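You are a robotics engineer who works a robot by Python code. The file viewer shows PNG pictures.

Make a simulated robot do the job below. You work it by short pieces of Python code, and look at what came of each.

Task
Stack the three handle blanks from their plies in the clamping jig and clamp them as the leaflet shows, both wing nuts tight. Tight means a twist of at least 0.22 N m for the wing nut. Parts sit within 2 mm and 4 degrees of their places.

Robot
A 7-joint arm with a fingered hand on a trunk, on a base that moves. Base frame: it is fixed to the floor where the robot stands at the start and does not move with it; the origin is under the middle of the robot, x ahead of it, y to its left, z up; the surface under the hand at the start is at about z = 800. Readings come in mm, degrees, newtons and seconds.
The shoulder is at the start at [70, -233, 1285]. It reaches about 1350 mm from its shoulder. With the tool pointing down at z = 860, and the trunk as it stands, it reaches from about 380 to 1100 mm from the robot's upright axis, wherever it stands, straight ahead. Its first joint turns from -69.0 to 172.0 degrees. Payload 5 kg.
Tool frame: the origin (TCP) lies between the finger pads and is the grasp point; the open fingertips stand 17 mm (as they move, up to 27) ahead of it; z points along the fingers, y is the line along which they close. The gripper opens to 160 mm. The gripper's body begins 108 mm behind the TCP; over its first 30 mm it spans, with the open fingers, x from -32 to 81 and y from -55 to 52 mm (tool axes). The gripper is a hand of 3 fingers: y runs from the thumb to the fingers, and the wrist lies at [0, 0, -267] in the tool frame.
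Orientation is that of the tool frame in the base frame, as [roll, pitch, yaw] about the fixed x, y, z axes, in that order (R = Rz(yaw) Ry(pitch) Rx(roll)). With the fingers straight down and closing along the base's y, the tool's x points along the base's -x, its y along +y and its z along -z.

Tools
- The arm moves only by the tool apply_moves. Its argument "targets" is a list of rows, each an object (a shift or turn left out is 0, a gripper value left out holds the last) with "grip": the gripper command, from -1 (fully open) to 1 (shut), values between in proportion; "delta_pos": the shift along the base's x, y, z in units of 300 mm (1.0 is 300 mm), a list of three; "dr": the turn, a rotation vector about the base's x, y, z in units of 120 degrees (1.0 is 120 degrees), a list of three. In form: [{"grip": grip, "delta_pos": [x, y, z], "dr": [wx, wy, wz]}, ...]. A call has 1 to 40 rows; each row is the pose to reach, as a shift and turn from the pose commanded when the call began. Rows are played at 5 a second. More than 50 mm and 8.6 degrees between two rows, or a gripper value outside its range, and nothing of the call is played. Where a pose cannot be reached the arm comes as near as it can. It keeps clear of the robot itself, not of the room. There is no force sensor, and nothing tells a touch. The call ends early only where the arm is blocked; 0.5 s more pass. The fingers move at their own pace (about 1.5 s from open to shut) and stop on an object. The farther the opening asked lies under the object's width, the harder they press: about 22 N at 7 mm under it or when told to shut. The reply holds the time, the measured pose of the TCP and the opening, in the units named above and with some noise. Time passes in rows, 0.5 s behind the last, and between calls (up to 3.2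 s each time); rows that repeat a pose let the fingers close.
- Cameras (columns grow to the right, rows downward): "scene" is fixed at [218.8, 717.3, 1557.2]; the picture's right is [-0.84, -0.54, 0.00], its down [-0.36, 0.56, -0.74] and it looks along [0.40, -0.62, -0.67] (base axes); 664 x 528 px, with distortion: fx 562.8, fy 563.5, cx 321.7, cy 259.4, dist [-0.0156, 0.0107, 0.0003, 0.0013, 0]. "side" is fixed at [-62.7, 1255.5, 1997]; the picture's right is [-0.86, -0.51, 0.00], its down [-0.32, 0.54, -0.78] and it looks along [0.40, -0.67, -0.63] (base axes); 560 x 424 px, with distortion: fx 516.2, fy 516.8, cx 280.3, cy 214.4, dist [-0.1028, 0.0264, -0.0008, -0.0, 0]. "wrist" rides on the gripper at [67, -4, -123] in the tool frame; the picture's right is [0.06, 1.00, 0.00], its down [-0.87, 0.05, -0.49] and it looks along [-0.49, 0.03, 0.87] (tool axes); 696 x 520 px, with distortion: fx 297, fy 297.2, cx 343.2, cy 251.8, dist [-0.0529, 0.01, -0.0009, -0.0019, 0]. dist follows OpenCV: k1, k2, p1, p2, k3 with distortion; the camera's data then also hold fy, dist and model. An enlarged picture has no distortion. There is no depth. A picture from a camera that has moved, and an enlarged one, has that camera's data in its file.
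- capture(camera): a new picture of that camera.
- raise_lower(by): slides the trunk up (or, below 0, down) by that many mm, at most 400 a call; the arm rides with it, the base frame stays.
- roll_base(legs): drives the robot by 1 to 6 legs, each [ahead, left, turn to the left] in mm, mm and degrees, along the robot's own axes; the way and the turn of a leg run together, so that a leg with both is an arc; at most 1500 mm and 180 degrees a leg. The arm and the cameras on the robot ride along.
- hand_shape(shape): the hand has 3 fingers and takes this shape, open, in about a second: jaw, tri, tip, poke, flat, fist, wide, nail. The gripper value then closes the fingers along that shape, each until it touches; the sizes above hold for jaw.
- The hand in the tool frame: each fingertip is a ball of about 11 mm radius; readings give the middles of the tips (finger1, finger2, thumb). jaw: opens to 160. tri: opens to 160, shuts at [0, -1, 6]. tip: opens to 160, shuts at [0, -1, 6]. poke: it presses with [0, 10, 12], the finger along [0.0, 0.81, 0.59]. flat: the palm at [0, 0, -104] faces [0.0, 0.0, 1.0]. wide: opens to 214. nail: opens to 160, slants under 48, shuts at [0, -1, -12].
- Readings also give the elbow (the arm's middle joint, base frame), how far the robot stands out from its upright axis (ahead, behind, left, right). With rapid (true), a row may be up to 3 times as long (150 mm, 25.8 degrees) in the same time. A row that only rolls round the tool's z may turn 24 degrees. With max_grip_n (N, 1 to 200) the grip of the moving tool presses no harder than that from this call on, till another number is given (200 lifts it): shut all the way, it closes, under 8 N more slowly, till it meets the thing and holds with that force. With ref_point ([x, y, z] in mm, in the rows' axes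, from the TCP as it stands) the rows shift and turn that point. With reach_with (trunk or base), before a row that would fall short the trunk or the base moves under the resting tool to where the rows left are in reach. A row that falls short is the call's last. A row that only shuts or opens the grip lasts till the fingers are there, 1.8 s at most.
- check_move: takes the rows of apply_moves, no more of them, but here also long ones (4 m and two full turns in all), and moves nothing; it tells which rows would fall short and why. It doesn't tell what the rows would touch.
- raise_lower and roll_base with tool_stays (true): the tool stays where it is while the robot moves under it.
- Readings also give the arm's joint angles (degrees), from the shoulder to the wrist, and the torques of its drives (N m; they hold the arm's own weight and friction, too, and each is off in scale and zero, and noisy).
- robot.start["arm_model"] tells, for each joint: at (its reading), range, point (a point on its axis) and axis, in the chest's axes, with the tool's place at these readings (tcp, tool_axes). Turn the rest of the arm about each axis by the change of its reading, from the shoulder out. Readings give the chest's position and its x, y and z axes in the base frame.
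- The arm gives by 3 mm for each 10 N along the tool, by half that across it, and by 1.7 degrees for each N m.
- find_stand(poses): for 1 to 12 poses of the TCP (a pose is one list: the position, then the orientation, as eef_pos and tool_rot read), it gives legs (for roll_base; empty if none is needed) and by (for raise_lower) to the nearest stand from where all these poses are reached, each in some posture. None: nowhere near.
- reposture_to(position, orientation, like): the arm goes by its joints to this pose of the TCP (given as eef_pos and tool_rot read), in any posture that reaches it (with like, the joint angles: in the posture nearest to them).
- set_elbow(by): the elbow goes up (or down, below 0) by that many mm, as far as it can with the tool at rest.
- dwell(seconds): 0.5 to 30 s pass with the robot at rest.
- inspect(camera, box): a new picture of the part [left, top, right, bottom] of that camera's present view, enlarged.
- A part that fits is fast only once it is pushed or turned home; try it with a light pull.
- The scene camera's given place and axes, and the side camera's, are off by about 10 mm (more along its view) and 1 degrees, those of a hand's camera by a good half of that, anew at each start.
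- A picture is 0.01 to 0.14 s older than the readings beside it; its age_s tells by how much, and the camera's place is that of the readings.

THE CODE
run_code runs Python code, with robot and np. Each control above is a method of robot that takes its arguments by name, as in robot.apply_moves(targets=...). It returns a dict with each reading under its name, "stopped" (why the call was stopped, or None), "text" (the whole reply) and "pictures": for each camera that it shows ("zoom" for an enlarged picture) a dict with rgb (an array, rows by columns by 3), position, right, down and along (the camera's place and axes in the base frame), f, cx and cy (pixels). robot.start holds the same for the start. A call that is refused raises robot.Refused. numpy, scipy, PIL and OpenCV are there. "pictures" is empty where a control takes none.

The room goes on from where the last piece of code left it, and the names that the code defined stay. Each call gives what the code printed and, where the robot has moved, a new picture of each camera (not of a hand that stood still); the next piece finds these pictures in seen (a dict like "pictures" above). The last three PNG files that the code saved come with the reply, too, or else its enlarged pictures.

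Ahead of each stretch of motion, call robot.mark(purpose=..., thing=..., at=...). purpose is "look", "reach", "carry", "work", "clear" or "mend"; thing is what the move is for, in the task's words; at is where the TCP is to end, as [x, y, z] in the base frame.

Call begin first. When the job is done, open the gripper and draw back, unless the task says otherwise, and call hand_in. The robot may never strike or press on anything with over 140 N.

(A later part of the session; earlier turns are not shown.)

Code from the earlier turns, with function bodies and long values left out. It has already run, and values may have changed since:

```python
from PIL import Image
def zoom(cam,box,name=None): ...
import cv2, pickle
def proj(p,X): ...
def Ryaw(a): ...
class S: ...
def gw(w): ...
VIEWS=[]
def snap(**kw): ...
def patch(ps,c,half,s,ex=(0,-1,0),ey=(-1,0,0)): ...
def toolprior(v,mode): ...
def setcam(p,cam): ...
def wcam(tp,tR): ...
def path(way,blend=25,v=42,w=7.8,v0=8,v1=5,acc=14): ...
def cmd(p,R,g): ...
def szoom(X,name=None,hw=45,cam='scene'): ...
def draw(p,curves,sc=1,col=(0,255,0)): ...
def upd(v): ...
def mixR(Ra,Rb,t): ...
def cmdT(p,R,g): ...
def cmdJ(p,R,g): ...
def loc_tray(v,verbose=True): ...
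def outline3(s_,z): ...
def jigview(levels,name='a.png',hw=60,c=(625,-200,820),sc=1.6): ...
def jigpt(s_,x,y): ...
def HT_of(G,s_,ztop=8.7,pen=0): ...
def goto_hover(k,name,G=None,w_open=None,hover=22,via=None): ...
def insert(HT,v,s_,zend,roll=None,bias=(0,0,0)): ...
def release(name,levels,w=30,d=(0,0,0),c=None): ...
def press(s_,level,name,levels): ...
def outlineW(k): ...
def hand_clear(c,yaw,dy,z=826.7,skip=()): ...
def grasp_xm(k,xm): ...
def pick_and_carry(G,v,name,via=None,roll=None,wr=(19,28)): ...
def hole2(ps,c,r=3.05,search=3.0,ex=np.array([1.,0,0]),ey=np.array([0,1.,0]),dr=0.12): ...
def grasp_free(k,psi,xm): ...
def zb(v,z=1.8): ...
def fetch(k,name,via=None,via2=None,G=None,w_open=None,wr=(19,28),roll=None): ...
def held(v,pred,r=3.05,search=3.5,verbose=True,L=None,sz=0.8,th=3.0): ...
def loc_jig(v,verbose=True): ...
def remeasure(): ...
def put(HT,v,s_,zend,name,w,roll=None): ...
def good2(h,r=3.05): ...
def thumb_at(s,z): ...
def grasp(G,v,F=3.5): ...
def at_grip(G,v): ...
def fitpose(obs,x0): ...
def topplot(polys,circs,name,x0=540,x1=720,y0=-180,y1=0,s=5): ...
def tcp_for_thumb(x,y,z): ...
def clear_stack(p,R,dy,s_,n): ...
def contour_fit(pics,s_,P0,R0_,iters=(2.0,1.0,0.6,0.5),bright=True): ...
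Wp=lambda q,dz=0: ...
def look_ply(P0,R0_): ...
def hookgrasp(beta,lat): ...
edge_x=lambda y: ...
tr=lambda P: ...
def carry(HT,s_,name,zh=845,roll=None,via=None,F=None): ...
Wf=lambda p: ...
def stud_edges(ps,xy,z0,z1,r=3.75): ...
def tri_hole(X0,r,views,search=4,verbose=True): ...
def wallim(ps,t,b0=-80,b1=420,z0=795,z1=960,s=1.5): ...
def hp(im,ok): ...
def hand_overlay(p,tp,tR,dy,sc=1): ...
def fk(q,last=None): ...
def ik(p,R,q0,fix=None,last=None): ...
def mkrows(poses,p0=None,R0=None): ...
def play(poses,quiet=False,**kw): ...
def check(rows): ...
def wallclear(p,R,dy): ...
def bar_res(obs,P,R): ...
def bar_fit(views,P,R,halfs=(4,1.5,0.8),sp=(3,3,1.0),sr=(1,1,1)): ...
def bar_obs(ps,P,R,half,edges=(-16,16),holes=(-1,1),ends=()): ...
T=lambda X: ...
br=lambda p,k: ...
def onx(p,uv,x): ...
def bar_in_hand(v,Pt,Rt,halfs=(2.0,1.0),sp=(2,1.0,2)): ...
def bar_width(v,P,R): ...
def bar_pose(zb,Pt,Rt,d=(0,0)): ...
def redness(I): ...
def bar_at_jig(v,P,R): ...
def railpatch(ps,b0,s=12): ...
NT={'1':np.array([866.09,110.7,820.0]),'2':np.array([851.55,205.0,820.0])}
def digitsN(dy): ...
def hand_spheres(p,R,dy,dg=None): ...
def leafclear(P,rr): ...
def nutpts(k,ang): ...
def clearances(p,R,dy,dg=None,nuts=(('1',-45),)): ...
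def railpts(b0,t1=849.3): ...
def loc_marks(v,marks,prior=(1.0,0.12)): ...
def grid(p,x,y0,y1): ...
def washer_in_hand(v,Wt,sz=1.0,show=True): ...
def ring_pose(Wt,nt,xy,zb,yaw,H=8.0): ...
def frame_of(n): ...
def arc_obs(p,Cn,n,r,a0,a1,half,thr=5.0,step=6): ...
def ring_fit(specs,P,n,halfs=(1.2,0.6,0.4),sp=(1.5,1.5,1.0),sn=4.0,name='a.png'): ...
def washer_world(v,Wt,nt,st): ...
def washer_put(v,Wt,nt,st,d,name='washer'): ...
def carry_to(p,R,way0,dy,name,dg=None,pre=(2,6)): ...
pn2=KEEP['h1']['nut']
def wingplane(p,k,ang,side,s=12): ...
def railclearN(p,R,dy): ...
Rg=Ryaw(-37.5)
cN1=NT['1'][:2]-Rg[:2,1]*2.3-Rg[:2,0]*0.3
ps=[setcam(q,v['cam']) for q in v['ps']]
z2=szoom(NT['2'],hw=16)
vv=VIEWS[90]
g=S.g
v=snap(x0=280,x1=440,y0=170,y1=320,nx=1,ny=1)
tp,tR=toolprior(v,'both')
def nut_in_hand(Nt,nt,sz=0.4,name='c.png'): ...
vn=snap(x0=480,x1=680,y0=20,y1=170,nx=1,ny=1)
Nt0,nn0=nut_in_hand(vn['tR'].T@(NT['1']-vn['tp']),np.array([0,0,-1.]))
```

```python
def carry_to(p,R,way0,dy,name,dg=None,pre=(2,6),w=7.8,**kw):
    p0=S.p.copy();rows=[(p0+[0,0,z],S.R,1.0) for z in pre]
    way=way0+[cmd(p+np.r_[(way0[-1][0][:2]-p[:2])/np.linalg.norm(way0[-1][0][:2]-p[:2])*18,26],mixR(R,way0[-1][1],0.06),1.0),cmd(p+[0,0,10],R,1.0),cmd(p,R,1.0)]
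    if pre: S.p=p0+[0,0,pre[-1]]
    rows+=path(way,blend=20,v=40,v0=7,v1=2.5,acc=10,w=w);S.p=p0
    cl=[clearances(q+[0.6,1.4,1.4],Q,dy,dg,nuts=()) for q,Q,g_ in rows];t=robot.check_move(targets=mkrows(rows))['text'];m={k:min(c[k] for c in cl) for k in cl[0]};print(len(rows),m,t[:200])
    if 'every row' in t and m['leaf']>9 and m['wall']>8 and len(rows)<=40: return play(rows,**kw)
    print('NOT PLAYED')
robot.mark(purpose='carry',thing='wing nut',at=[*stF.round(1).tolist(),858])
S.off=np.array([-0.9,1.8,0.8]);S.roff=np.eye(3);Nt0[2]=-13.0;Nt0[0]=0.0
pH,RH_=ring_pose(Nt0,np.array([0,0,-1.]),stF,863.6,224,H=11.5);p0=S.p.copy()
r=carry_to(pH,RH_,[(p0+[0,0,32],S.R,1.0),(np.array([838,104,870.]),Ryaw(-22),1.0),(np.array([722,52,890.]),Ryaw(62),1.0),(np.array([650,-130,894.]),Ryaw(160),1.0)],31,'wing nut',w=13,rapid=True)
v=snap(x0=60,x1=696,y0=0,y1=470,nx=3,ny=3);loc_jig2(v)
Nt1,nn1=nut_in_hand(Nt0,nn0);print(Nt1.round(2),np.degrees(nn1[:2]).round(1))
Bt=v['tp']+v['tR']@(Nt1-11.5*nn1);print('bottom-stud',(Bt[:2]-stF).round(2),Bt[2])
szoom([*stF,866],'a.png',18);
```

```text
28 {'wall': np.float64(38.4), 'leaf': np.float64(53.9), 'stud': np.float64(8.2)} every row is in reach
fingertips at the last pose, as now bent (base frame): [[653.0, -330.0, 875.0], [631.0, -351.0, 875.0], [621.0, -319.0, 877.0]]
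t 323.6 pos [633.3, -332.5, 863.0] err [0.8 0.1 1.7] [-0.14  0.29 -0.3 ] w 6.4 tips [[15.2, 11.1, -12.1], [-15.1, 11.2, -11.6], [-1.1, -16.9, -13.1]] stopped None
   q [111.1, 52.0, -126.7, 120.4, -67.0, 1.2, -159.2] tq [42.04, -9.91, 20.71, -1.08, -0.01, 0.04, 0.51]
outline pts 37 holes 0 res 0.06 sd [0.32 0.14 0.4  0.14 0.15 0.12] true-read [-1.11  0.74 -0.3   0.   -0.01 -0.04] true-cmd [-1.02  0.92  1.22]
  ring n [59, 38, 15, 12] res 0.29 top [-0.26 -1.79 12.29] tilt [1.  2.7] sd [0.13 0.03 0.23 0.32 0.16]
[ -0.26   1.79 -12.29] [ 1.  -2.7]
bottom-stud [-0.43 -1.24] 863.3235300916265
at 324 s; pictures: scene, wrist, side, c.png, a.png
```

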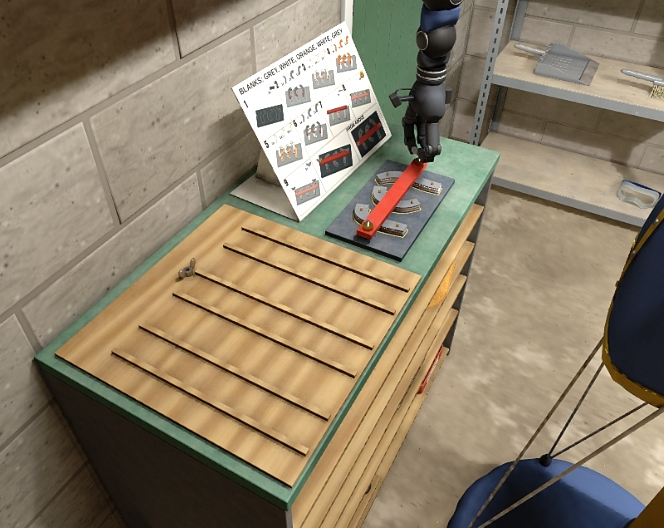

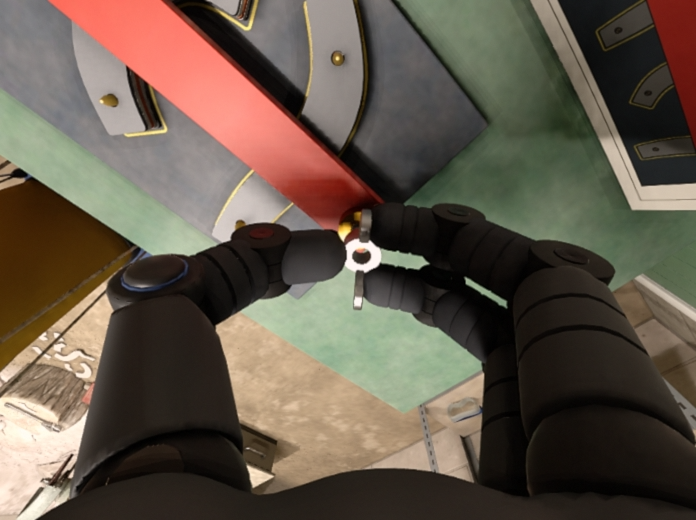

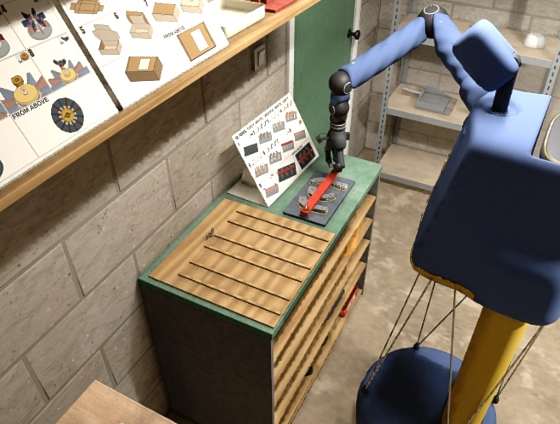

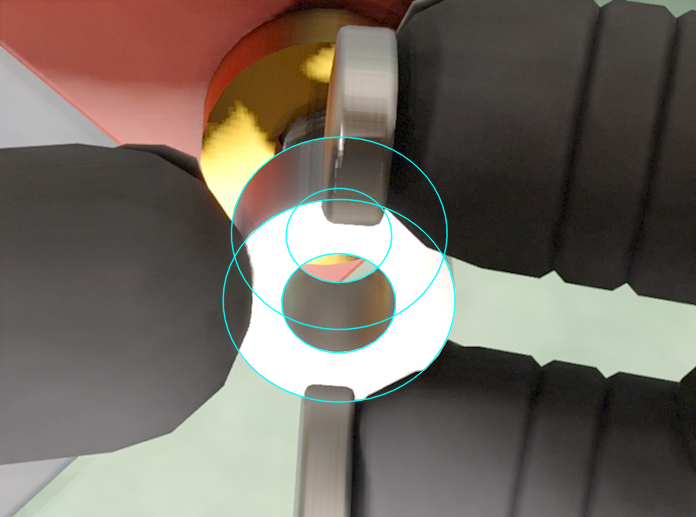

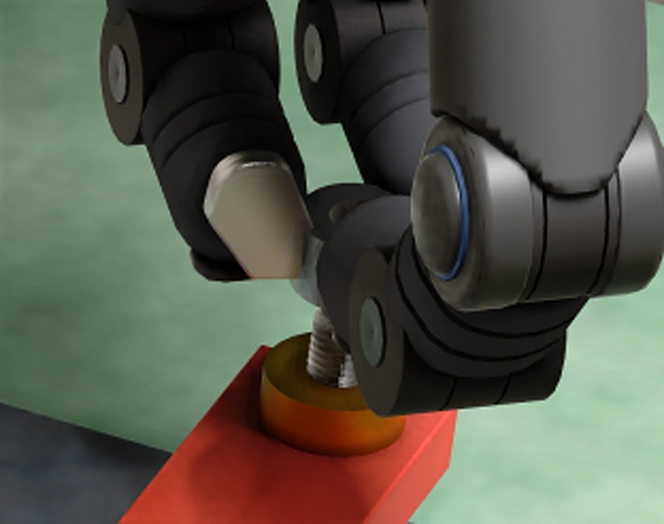

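```python
WPRO=np.array([(8.7,-10.5),(15.3,-10.5),(22.8,1.0),(22.8,5),(21,8.5),(18.5,10.5),(15.5,10.5),(13,8.8),(7.5,0)])
def nut_curves(P,n,e):
    e=e-n*(e@n);e/=np.linalg.norm(e);m=np.cross(n,e);t=np.linspace(0,2*np.pi,50);ci=lambda r,dz:P-n*dz+r*(np.cos(t)[:,None]*e+np.sin(t)[:,None]*m)
    return [ci(8.85,0),ci(8.85,11.5),ci(4.33,0)]+[P+s*WPRO[:,:1]*e+WPRO[:,1:]*n+q*m for s in (1,-1) for q in (2.3,-2.3)]
def stud_curves(st):
    t=np.linspace(0,2*np.pi,50);ci=lambda r,z:np.c_[st[0]+r*np.cos(t),st[1]+r*np.sin(t),z+0*t]
    return [ci(3.75,858),ci(3.75,852),ci(10.95,848.6)]
def nut_overlay(P,n,e,st,cam,name='a.png'):
    ims=[]
    for p in (szoom([*st,P[2]-8],hw=13),setcam(zoom('wrist',[300,190,416,277]),cam),szoom([*st,P[2]-8],hw=11,cam='side')):
        im=draw(br(p,1.1),[proj(p,c) for c in nut_curves(P,n,e)],1,(0,255,255));im=draw(dict(rgb=im),[proj(p,c) for c in stud_curves(st)],1,(255,0,255));ims.append(cv2.resize(im,None,fx=517/im.shape[0],fy=517/im.shape[0])[:517])
    Image.fromarray(np.hstack(ims[:2])).save(name)
nut_overlay(v['tp']+v['tR']@Nt1,v['tR']@nn1,v['tR'][:,0],stF,v['cam'])
```

```text
at 324 s; pictures: a.png
```

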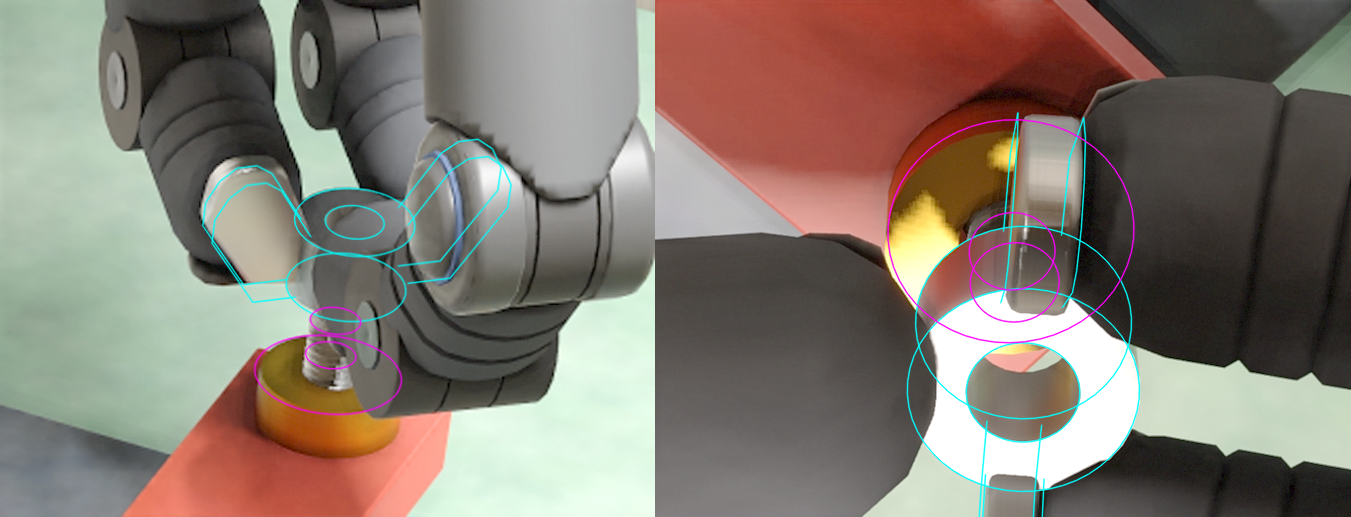

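```python
upd(v);Nt1=Nt1+[0.4,0,-0.7];Nb=Nt1-11.5*nn1;R224=v['tR'].copy()
def nut_pose(st,zb,yaw,Nb):
    R=Ryaw(yaw);return cmd(np.r_[st,zb]-R@Nb,R,1.0)
r=play([nut_pose(stF,z,224,Nb) for z in (862.8,861,859.3,857.8)])
v=snap(x0=60,x1=696,y0=0,y1=470,nx=3,ny=3);loc_jig2(v)
Nt2,nn2=nut_in_hand(Nt1,nn1);print(Nt2.round(2),np.degrees(nn2[:2]).round(1))
Bt=v['tp']+v['tR']@(Nt2-11.5*nn2);print('bottom-stud',(Bt[:2]-stF).round(2),Bt[2])
nut_overlay(v['tp']+v['tR']@Nt2,v['tR']@nn2,v['tR'][:,0],stF,v['cam'])
```

```text
t 324.6 pos [632.6, -330.5, 857.4] err [-0.1  1.1  2.3] [ 0.13  0.2  -0.14] w 6.4 tips [[15.2, 11.1, -12.1], [-15.1, 11.2, -11.6], [-1.1, -16.9, -13.1]] stopped None
   q [110.6, 52.2, -126.7, 120.4, -66.4, 0.6, -159.9] tq [42.11, -9.57, 20.58, -1.14, 0.11, 0.03, 0.38]
outline pts 35 holes 0 res 0.06 sd [0.31 0.13 0.38 0.14 0.14 0.12] true-read [-0.59  0.24  0.05  0.02 -0.   -0.04] true-cmd [-0.71  1.2   2.33]
  ring n [60, 35, 16, 12] res 0.35 top [-0.25 -1.78 12.32] tilt [0.7 2.3] sd [0.13 0.03 0.23 0.37 0.21]
[ -0.25   1.78 -12.32] [ 0.7 -2.3]
bottom-stud [0.02 0.12] 858.2283620410403
at 325 s; pictures: scene, wrist, side, c.png, a.png
```

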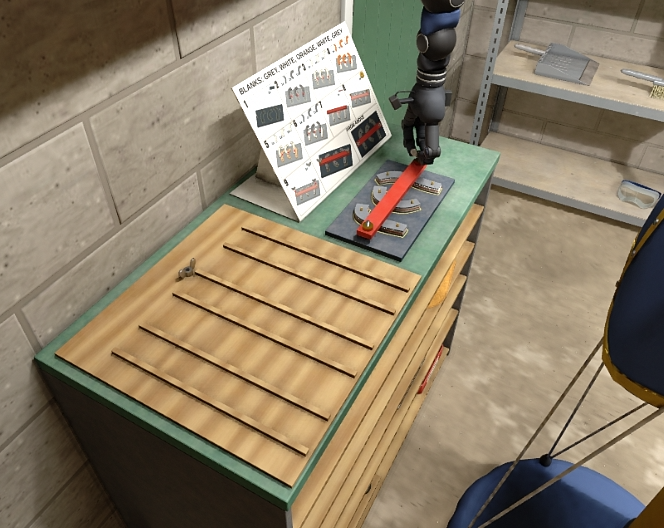

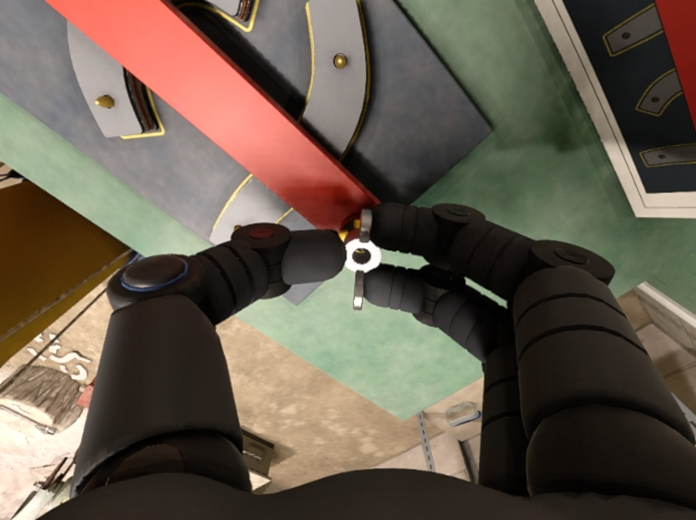

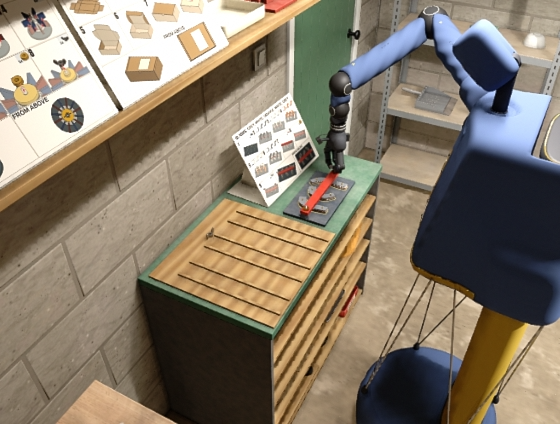

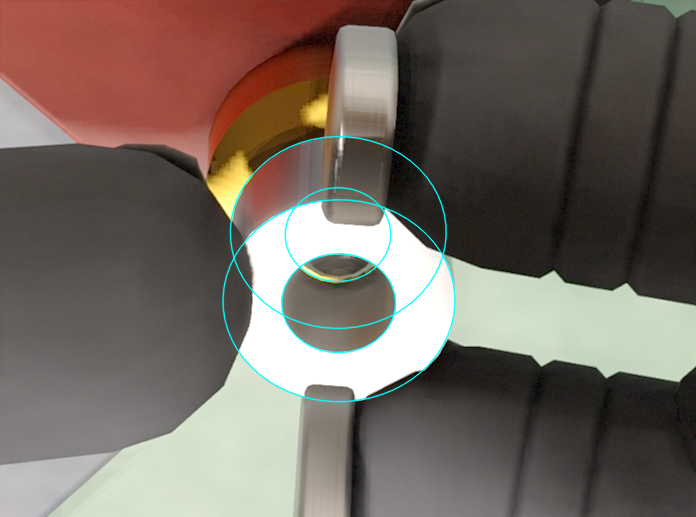

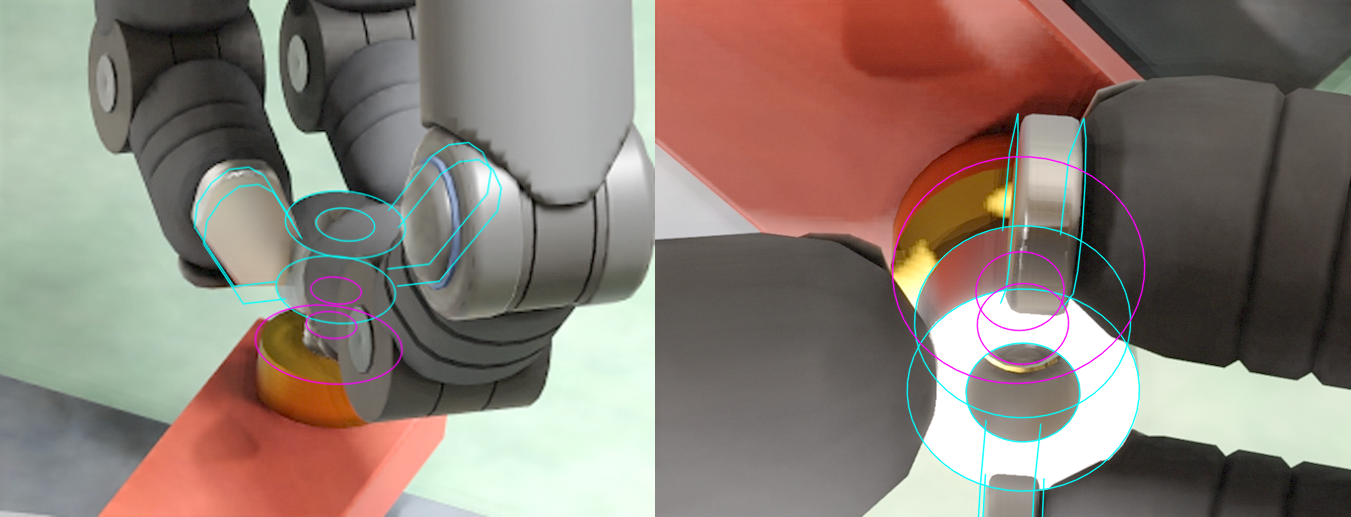

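```python
robot.mark(purpose='work',thing='wing nut',at=[*stF.round(1).tolist(),854])
p0=S.p.copy();r=play([(p0-[0,0,1.3],S.R,1.0),(p0-[0,0,2.5],S.R,1.0)])
v=snap(x0=60,x1=696,y0=0,y1=470,nx=3,ny=3);loc_jig2(v)
Nt2,nn2=nut_in_hand(Nt1,nn1);print(Nt2.round(2),np.degrees(nn2[:2]).round(1))
Bt=v['tp']+v['tR']@(Nt2-11.5*nn2);print('bottom-stud',(Bt[:2]-stF).round(2),Bt[2])
nut_overlay(v['tp']+v['tR']@Nt2,v['tR']@nn2,v['tR'][:,0],stF,v['cam'])
```

```text
t 325.4 pos [633.5, -330.5, 853.8] err [0.8 1.1 1.2] [ 0.13  0.2  -0.14] w 6.4 tips [[15.2, 11.1, -12.1], [-15.1, 11.2, -11.6], [-1.1, -16.9, -13.1]] stopped None
   q [110.2, 52.1, -126.8, 120.3, -66.2, 0.3, -159.9] tq [43.3, -9.91, 22.3, 0.29, 0.73, 0.15, 0.37]
outline pts 36 holes 0 res 0.06 sd [0.32 0.13 0.37 0.14 0.15 0.13] true-read [-0.84  0.33  0.1   0.02  0.   -0.05] true-cmd [-0.53  1.17  1.25]
  ring n [48, 43, 16, 4] res 0.24 top [-0.48 -1.8  12.35] tilt [1.3 3.2] sd [0.13 0.03 0.23 0.37 0.25]
[ -0.48   1.8  -12.35] [ 1.3 -3.2]
bottom-stud [ 0.09 -0.31] 854.6898256979009
at 325 s; pictures: scene, wrist, side, c.png, a.png
```

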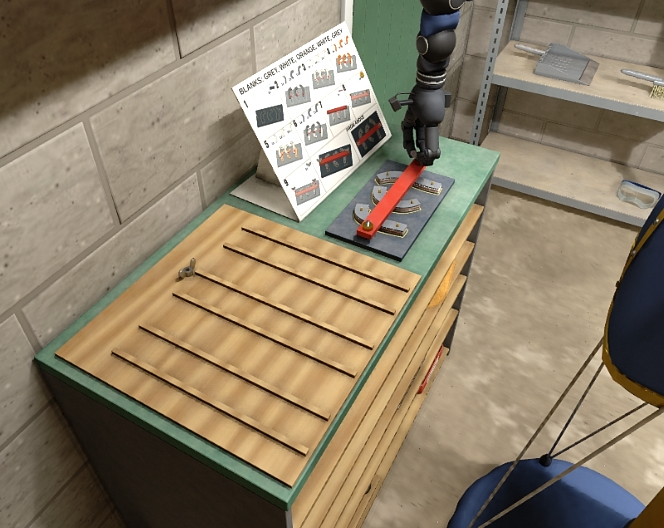

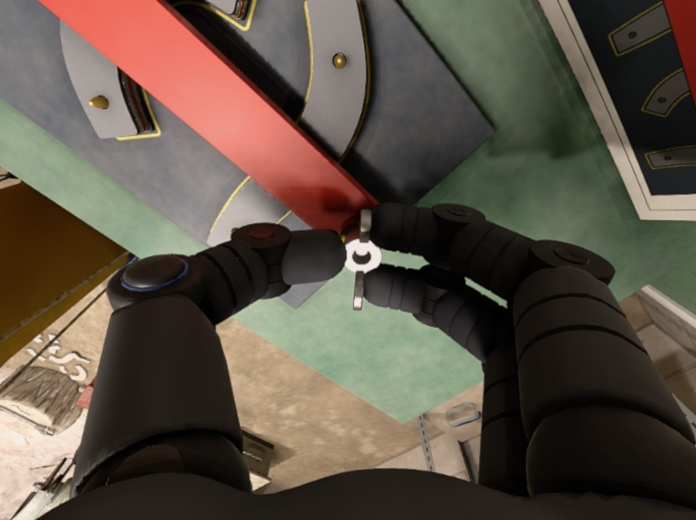

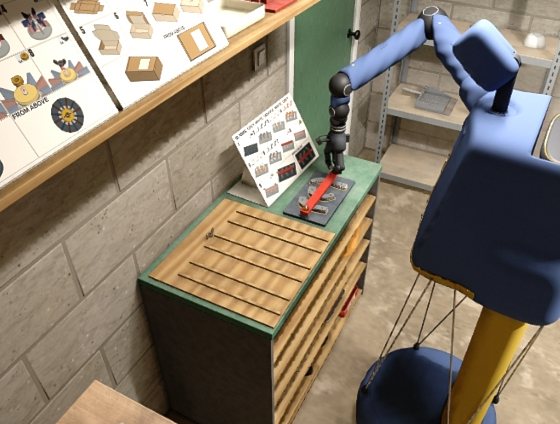

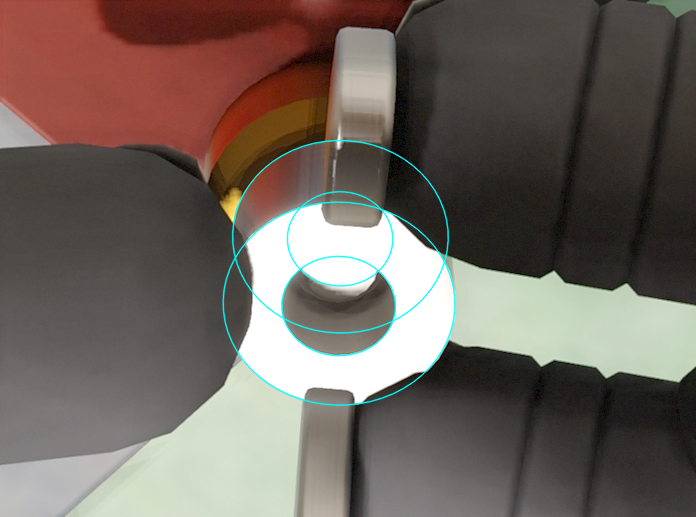

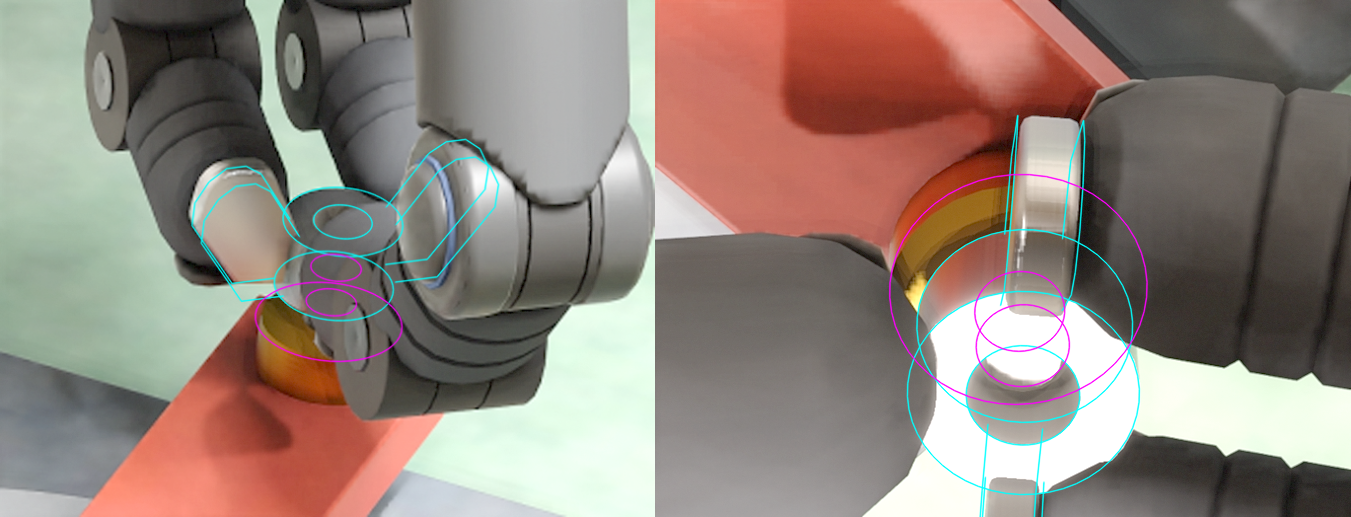

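```python
def nut_state(st,Nt,nn,name='a.png'):
    v=snap(x0=60,x1=696,y0=0,y1=470,nx=3,ny=3);loc_jig2(v)
    N2,n2=nut_in_hand(Nt,nn);Bt=v['tp']+v['tR']@(N2-11.5*n2)
    print('  in hand',N2.round(2),np.degrees(n2[:2]).round(1),'bottom-stud',(Bt[:2]-st).round(2),'z',Bt[2].round(2))
    nut_overlay(v['tp']+v['tR']@N2,v['tR']@n2,v['tR'][:,0],st,v['cam'],name);return v,N2,n2
p0=S.p.copy();r=play([(p0-[0,0,1.5],S.R,1.0),(p0-[0,0,3],S.R,1.0)])
v,Nt2,nn2=nut_state(stF,Nt1,nn1)
```

```text
t 326.1 pos [632.6, -330.7, 852.1] err [-0.1  0.9  2.5] [ 0.13  0.2  -0.14] w 6.4 tips [[15.2, 11.1, -12.1], [-14.5, 12.9, -12.0], [-1.1, -16.9, -13.1]] stopped None
   q [110.1, 52.1, -126.8, 120.3, -66.1, 0.1, -159.9] tq [42.08, -11.61, 20.8, 0.28, 1.35, 0.56, 0.42]
outline pts 37 holes 0 res 0.06 sd [0.3  0.12 0.38 0.14 0.14 0.12] true-read [-0.38  0.33  0.2   0.03 -0.01 -0.13] true-cmd [-0.63  1.07  2.48]
  ring n [50, 38, 17, 0] res 0.11 top [-0.5  -2.17 12.76] tilt [1.  0.5] sd [0.12 0.03 0.21 0.4  0.34]
  in hand [ -0.5    2.17 -12.76] [ 1.  -0.5] bottom-stud [-0.11 -0.26] z 853.31
at 326 s; pictures: scene, wrist, side, c.png, a.png
```

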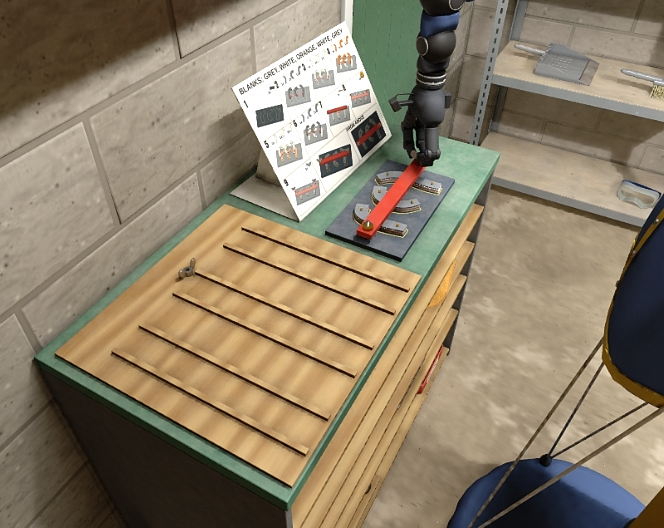

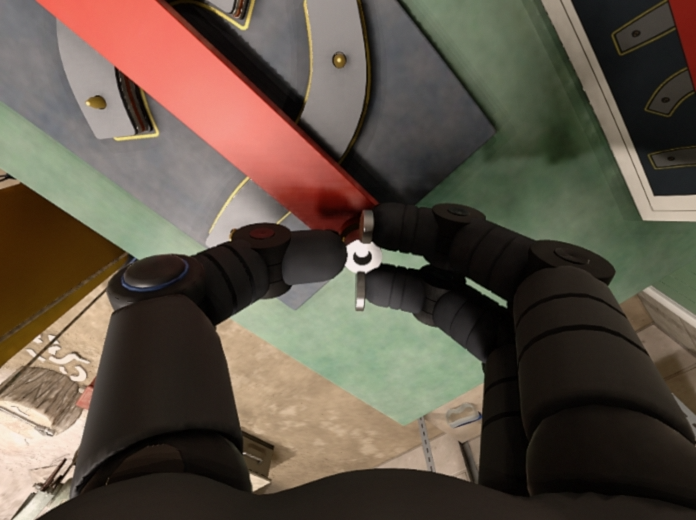

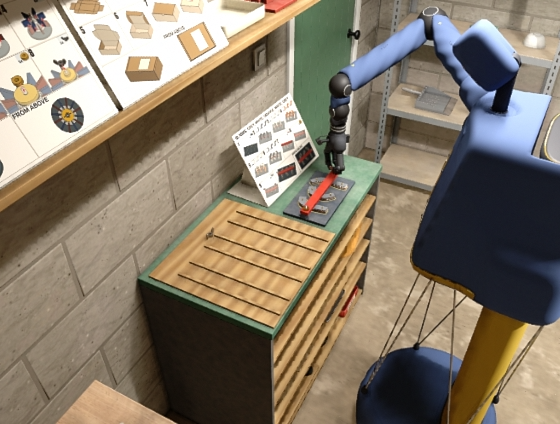

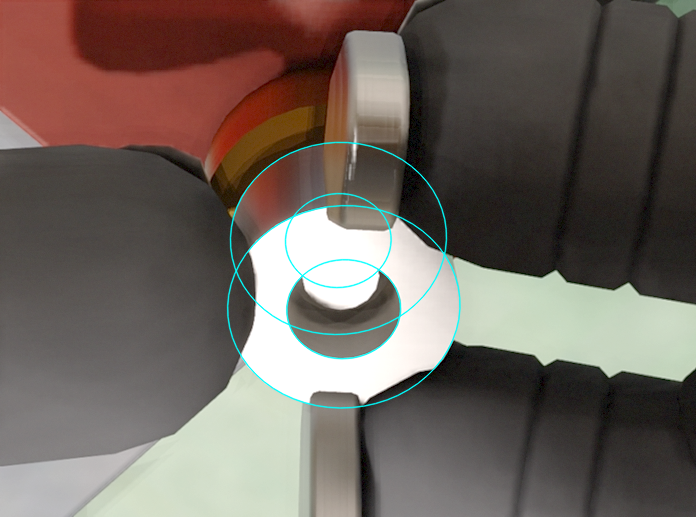

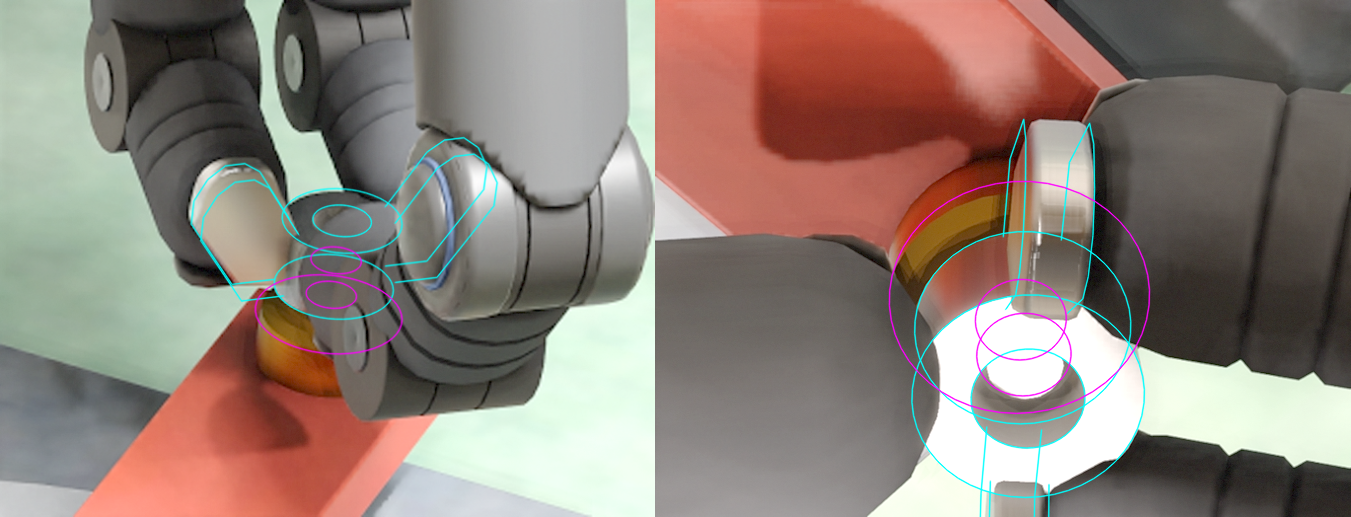

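```python
S.off=np.array([-0.6,1.15,1.3]);S.roff=np.eye(3);NA=np.array([-0.3,2.1,0])
def turn_pose(st,z,yaw,g=1.0,na=None):
    R=Ryaw(yaw);return cmd(np.r_[st,z]-R@(NA if na is None else na),R,g)
z0=S.p[2]+S.off[2];print(z0)
ys=224-np.cumsum([6,14]+[21]*14+[8,2]);print(ys)
rows=[turn_pose(stF,z0+0.2-1.25*(224-y)/360,y) for y in ys]
print(robot.check_move(targets=mkrows(rows))['text'][:200])
try: r=play(rows)
except robot.Refused as e: print(e);r=play(rows,rapid=True)
v,Nt2,nn2=nut_state(stF,Nt2,nn2)
```

```text
850.8734039815432
[ 218  204  183  162  141  120   99   78   57   36   15   -6  -27  -48
  -69  -90  -98 -100]
every row is in reach
fingertips at the last pose, as now bent (base frame): [[646.0, -319.0, 862.0], [642.0, -349.0, 862.0], [615.0, -329.0, 863.0]]
t 330.1 pos [631.0, -332.2, 850.6] err [-0.8  0.7  2. ] [-0.06  0.21  0.3 ] w 6.9 tips [[15.2, 11.1, -12.1], [-14.5, 12.9, -12.0], [-1.1, -16.9, -13.1]] stopped None
   q [100.5, 55.0, -113.9, 119.4, -74.1, -2.4, 162.6] tq [41.73, -4.71, 21.35, 2.25, 0.25, 0.61, 0.48]
outline pts 18 holes 0 res 0.02 sd [0.59 0.19 0.78 0.15 0.15 0.24] true-read [-0.06  0.51 -0.03  0.01  0.   -0.01] true-cmd [-0.41  1.56  1.58]
  ring n [58, 48, 10, 3] res 0.4 top [-0.68 -1.95 13.04] tilt [0.3 0.8] sd [0.14 0.03 0.23 0.42 0.32]
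  in hand [ -0.68   1.95 -13.04] [ 0.3 -0.8] bottom-stud [ 0.13 -0.03] z 851.77
at 330 s; pictures: scene, wrist, side, c.png, a.png
```

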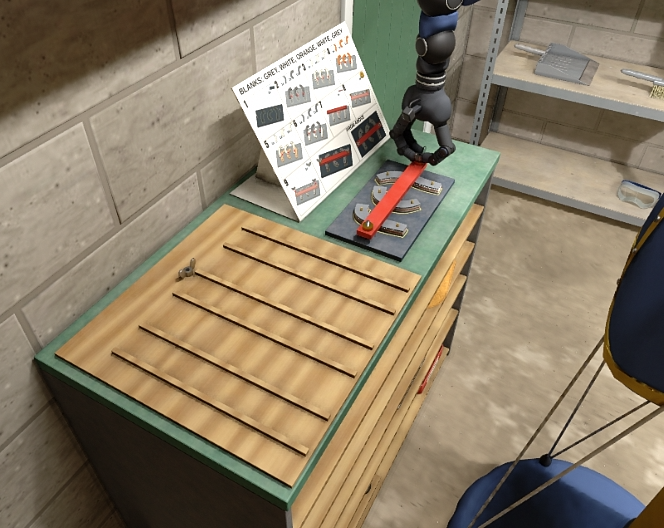

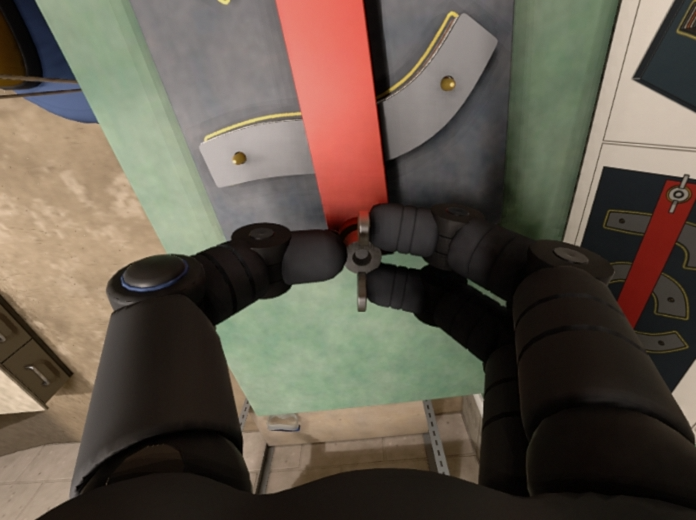

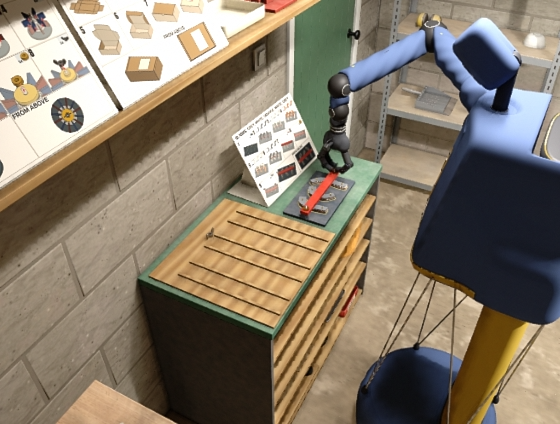

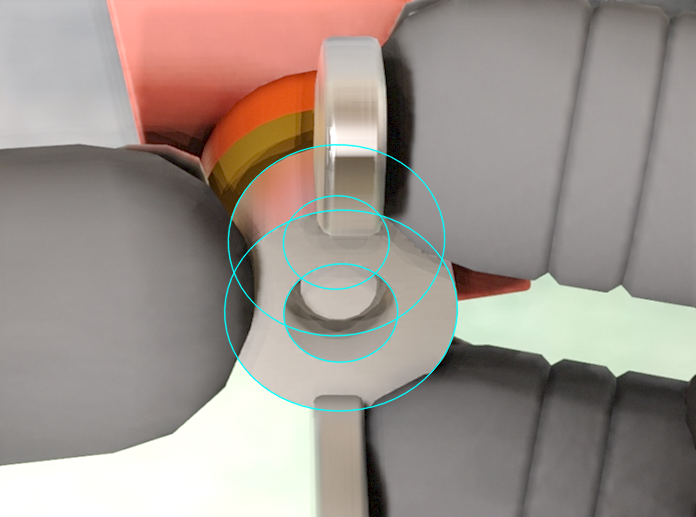

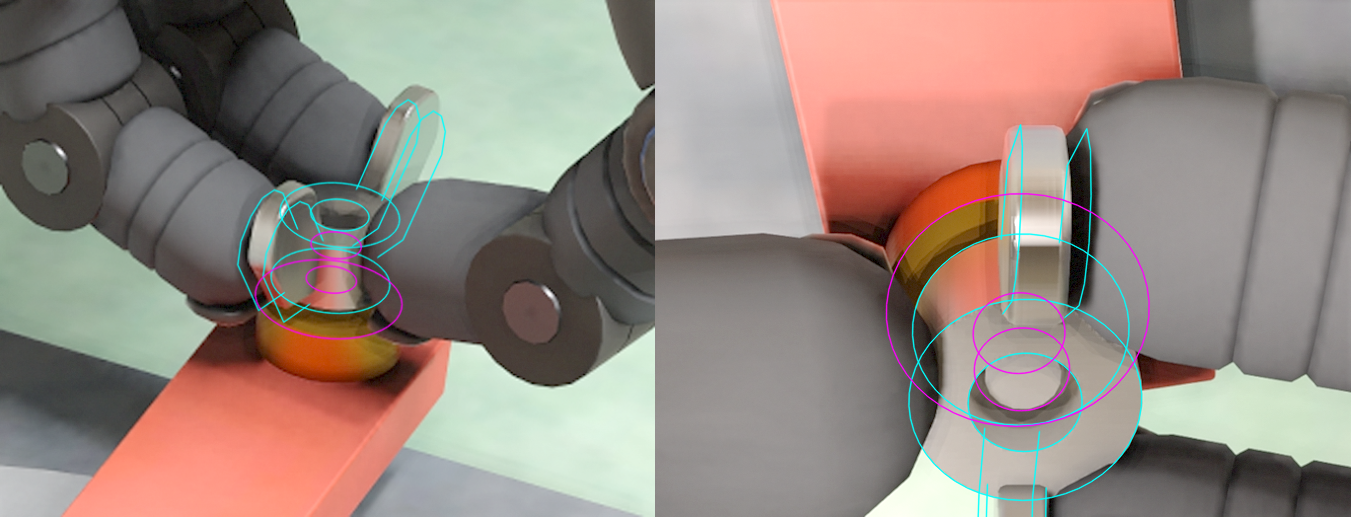

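```python
r=play([(S.p+[0,0,1.5]+S.R@[0,0.8,0],S.R,gw(40)),(S.p+[0,0,3]+S.R@[0,1.4,0],S.R,gw(52)),(S.p+[0,0,3]+S.R@[0,1.4,0],S.R,gw(52))],max_grip_n=10)
def nut_height(st,z_top,name='a.png',cam=None):
    p=szoom([*st,z_top-6],hw=12);specs=[(p,4.33,0,-180,174,0.15),(p,8.85,0,-180,174,0.15),(p,8.85,11.5,-70,70,0.15)]
    P,n=ring_fit(specs,np.r_[st+[-0.1,0],z_top],[0,0,1.],halfs=(1.5,0.7,0.4),sp=(0.05,0.05,2),sn=0.3,name='b.png')
    Pw,nw=ring_fit([(p,10.95,0,-80,80,0.15),(p,10.95,8,-80,80,0.15)],np.r_[st,848.6],[0,0,1.],halfs=(1.2,0.6,0.4),sp=(0.4,0.4,0.4),sn=0.3,name='c.png')
    Image.fromarray(np.hstack([np.array(Image.open(f)) for f in ('b.png','c.png')])).save(name);return P[2]-11.5
print(nut_height(stF,863.6))
```

```text
t 331.2 pos [632.5, -331.8, 853.8] err [-0.7  1.4  2.2] [-0.06  0.21  0.4 ] w 51.3 tips [[15.8, 32.5, -9.3], [-14.7, 33.3, -10.2], [-0.2, -37.2, -9.5]] stopped None
   q [100.7, 55.1, -113.8, 119.3, -74.2, -2.1, 162.4] tq [41.84, -5.55, 21.27, 0.69, -0.06, 0.01, 0.37]
  ring n [50, 40, 10] res 0.35 top [ 633.09 -332.44  863.42] tilt [-0.1 -0.1] sd [0.03 0.05 0.03 0.16 0.2 ]
  ring n [27, 26] res 0.34 top [ 632.49 -332.9   848.87] tilt [0.  0.1] sd [0.25 0.62 0.43 0.25 0.24]
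851.9194017086136
at 331 s; pictures: scene, wrist, side, b.png, c.png, a.png
```

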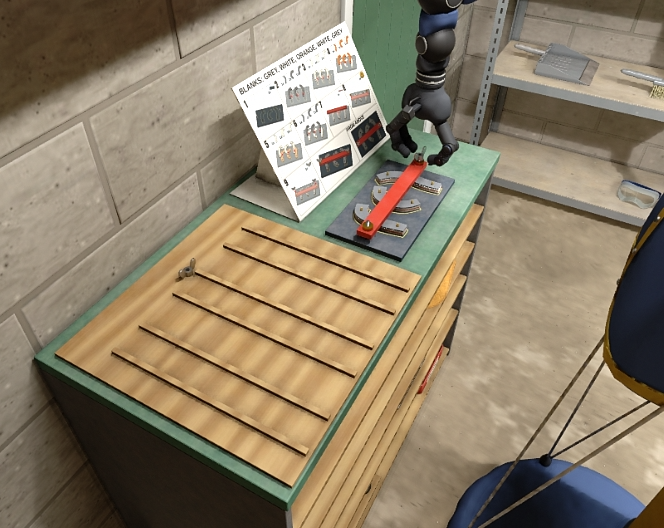

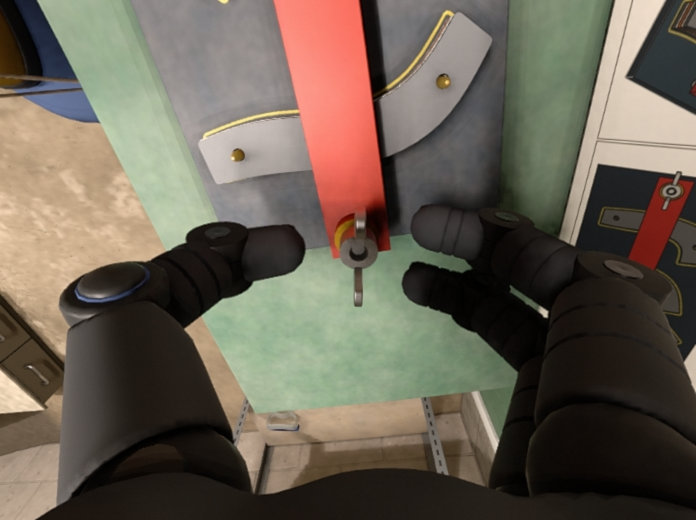

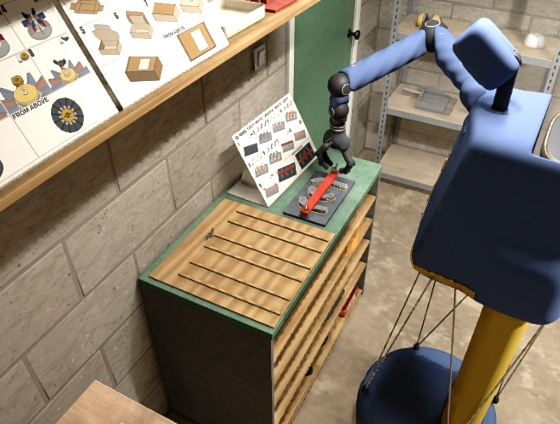

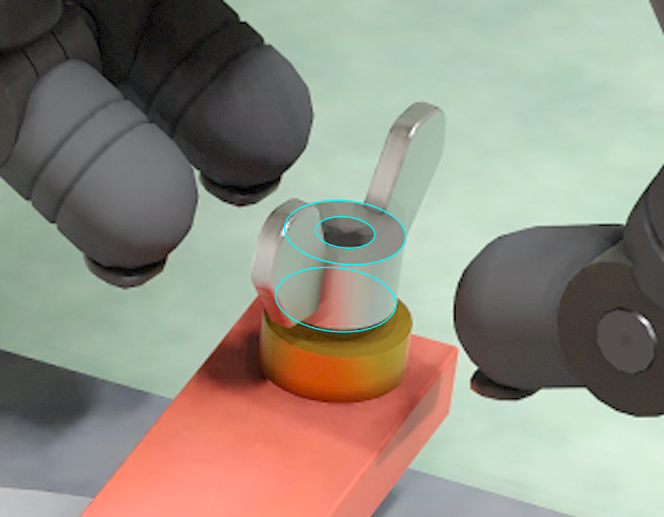

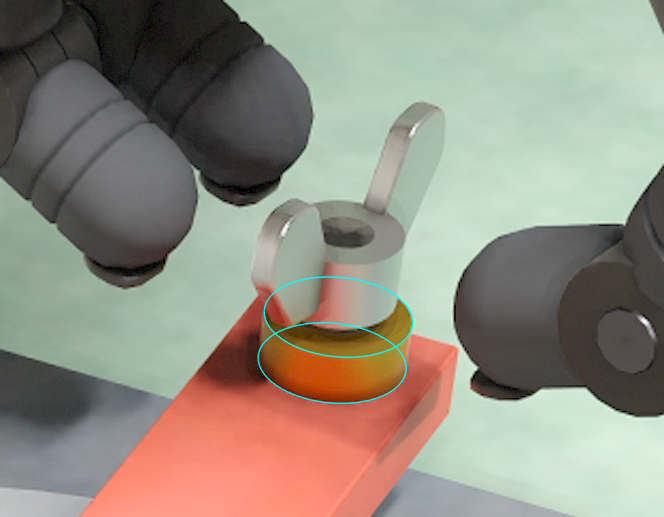

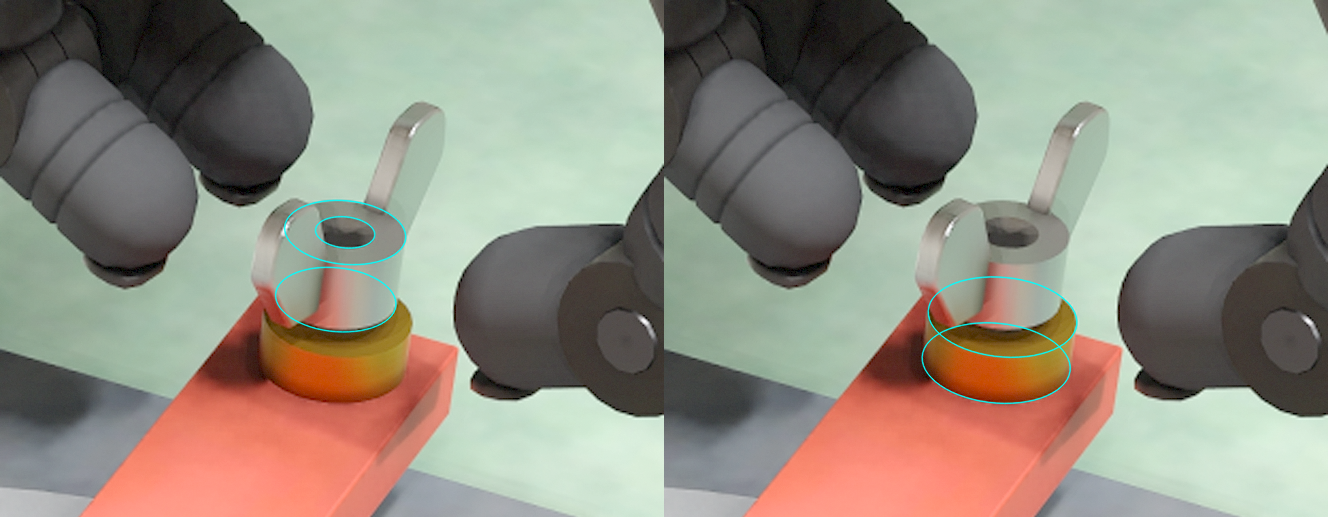

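```python
def sweep(y0,y1,vmax=22.5):
    L=abs(y1-y0);st=[7,15]+[vmax]*max(0,int(np.ceil((L-38)/vmax)))+[12,4] if L>45 else [1]*max(2,int(np.ceil(L/10)))
    return y0+np.sign(y1-y0)*np.cumsum(st)*L/sum(st)
NO=np.array([-0.3,0.2,0])
def cycle(st,ztcp,ycur,yhi,ylo,F=10,opened=True,pitch=1.25):
    go=gw(54);rows=[]
    if not opened: rows+=[turn_pose(st,ztcp,ycur,go,(NA+NO)/2),turn_pose(st,ztcp,ycur,go,(NA+NO)/2)]
    ys=sweep(ycur,yhi)
    rows+=[turn_pose(st,ztcp,y,go,NO if i<len(ys)-1 else NA) for i,y in enumerate(ys)]
    rows+=[turn_pose(st,ztcp,yhi,1.0)]
    rows+=[turn_pose(st,ztcp-pitch*(yhi-y)/360,y) for y in sweep(yhi,ylo)]
    t=robot.check_move(targets=mkrows(rows))['text'];print(len(rows),t[:120])
    if 'every row' in t: return play(rows,max_grip_n=F)
r=cycle(stF,850.3,-100,230,-103)
v,Nt2,nn2=nut_state(stF,Nt2,nn2)
```

```text
36 every row is in reach
fingertips at the last pose, as now bent (base frame): [[668.0, -324.0, 859.0], [662.0, -354.0, 85
t 341.6 pos [632.5, -329.9, 850.1] err [0.7 2.9 2.3] [-0.22 -0.05 -0.2 ] w 7.8 tips [[15.6, 6.3, -12.9], [-16.0, 21.5, -11.9], [0.6, -16.5, -14.5]] stopped None
   q [101.5, 54.6, -115.3, 119.6, -73.4, -2.4, 166.4] tq [42.68, -3.53, 20.62, -2.07, -0.92, -1.06, 0.32]
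outline pts 21 holes 0 res 0.04 sd [0.61 0.18 0.78 0.15 0.15 0.25] true-read [-0.26  0.23 -0.15 -0.01  0.01  0.12] true-cmd [-0.27  2.54  1.72]
  ring n [55, 40, 5, 6] res 0.38 top [-1.24 -2.37 13.37] tilt [-0.4  0.7] sd [0.17 0.04 0.29 0.51 0.46]
  in hand [ -1.24   2.37 -13.37] [-0.4 -0.7] bottom-stud [0.54 0.47] z 851.44
at 345 s; pictures: scene, wrist, side, c.png, a.png
```

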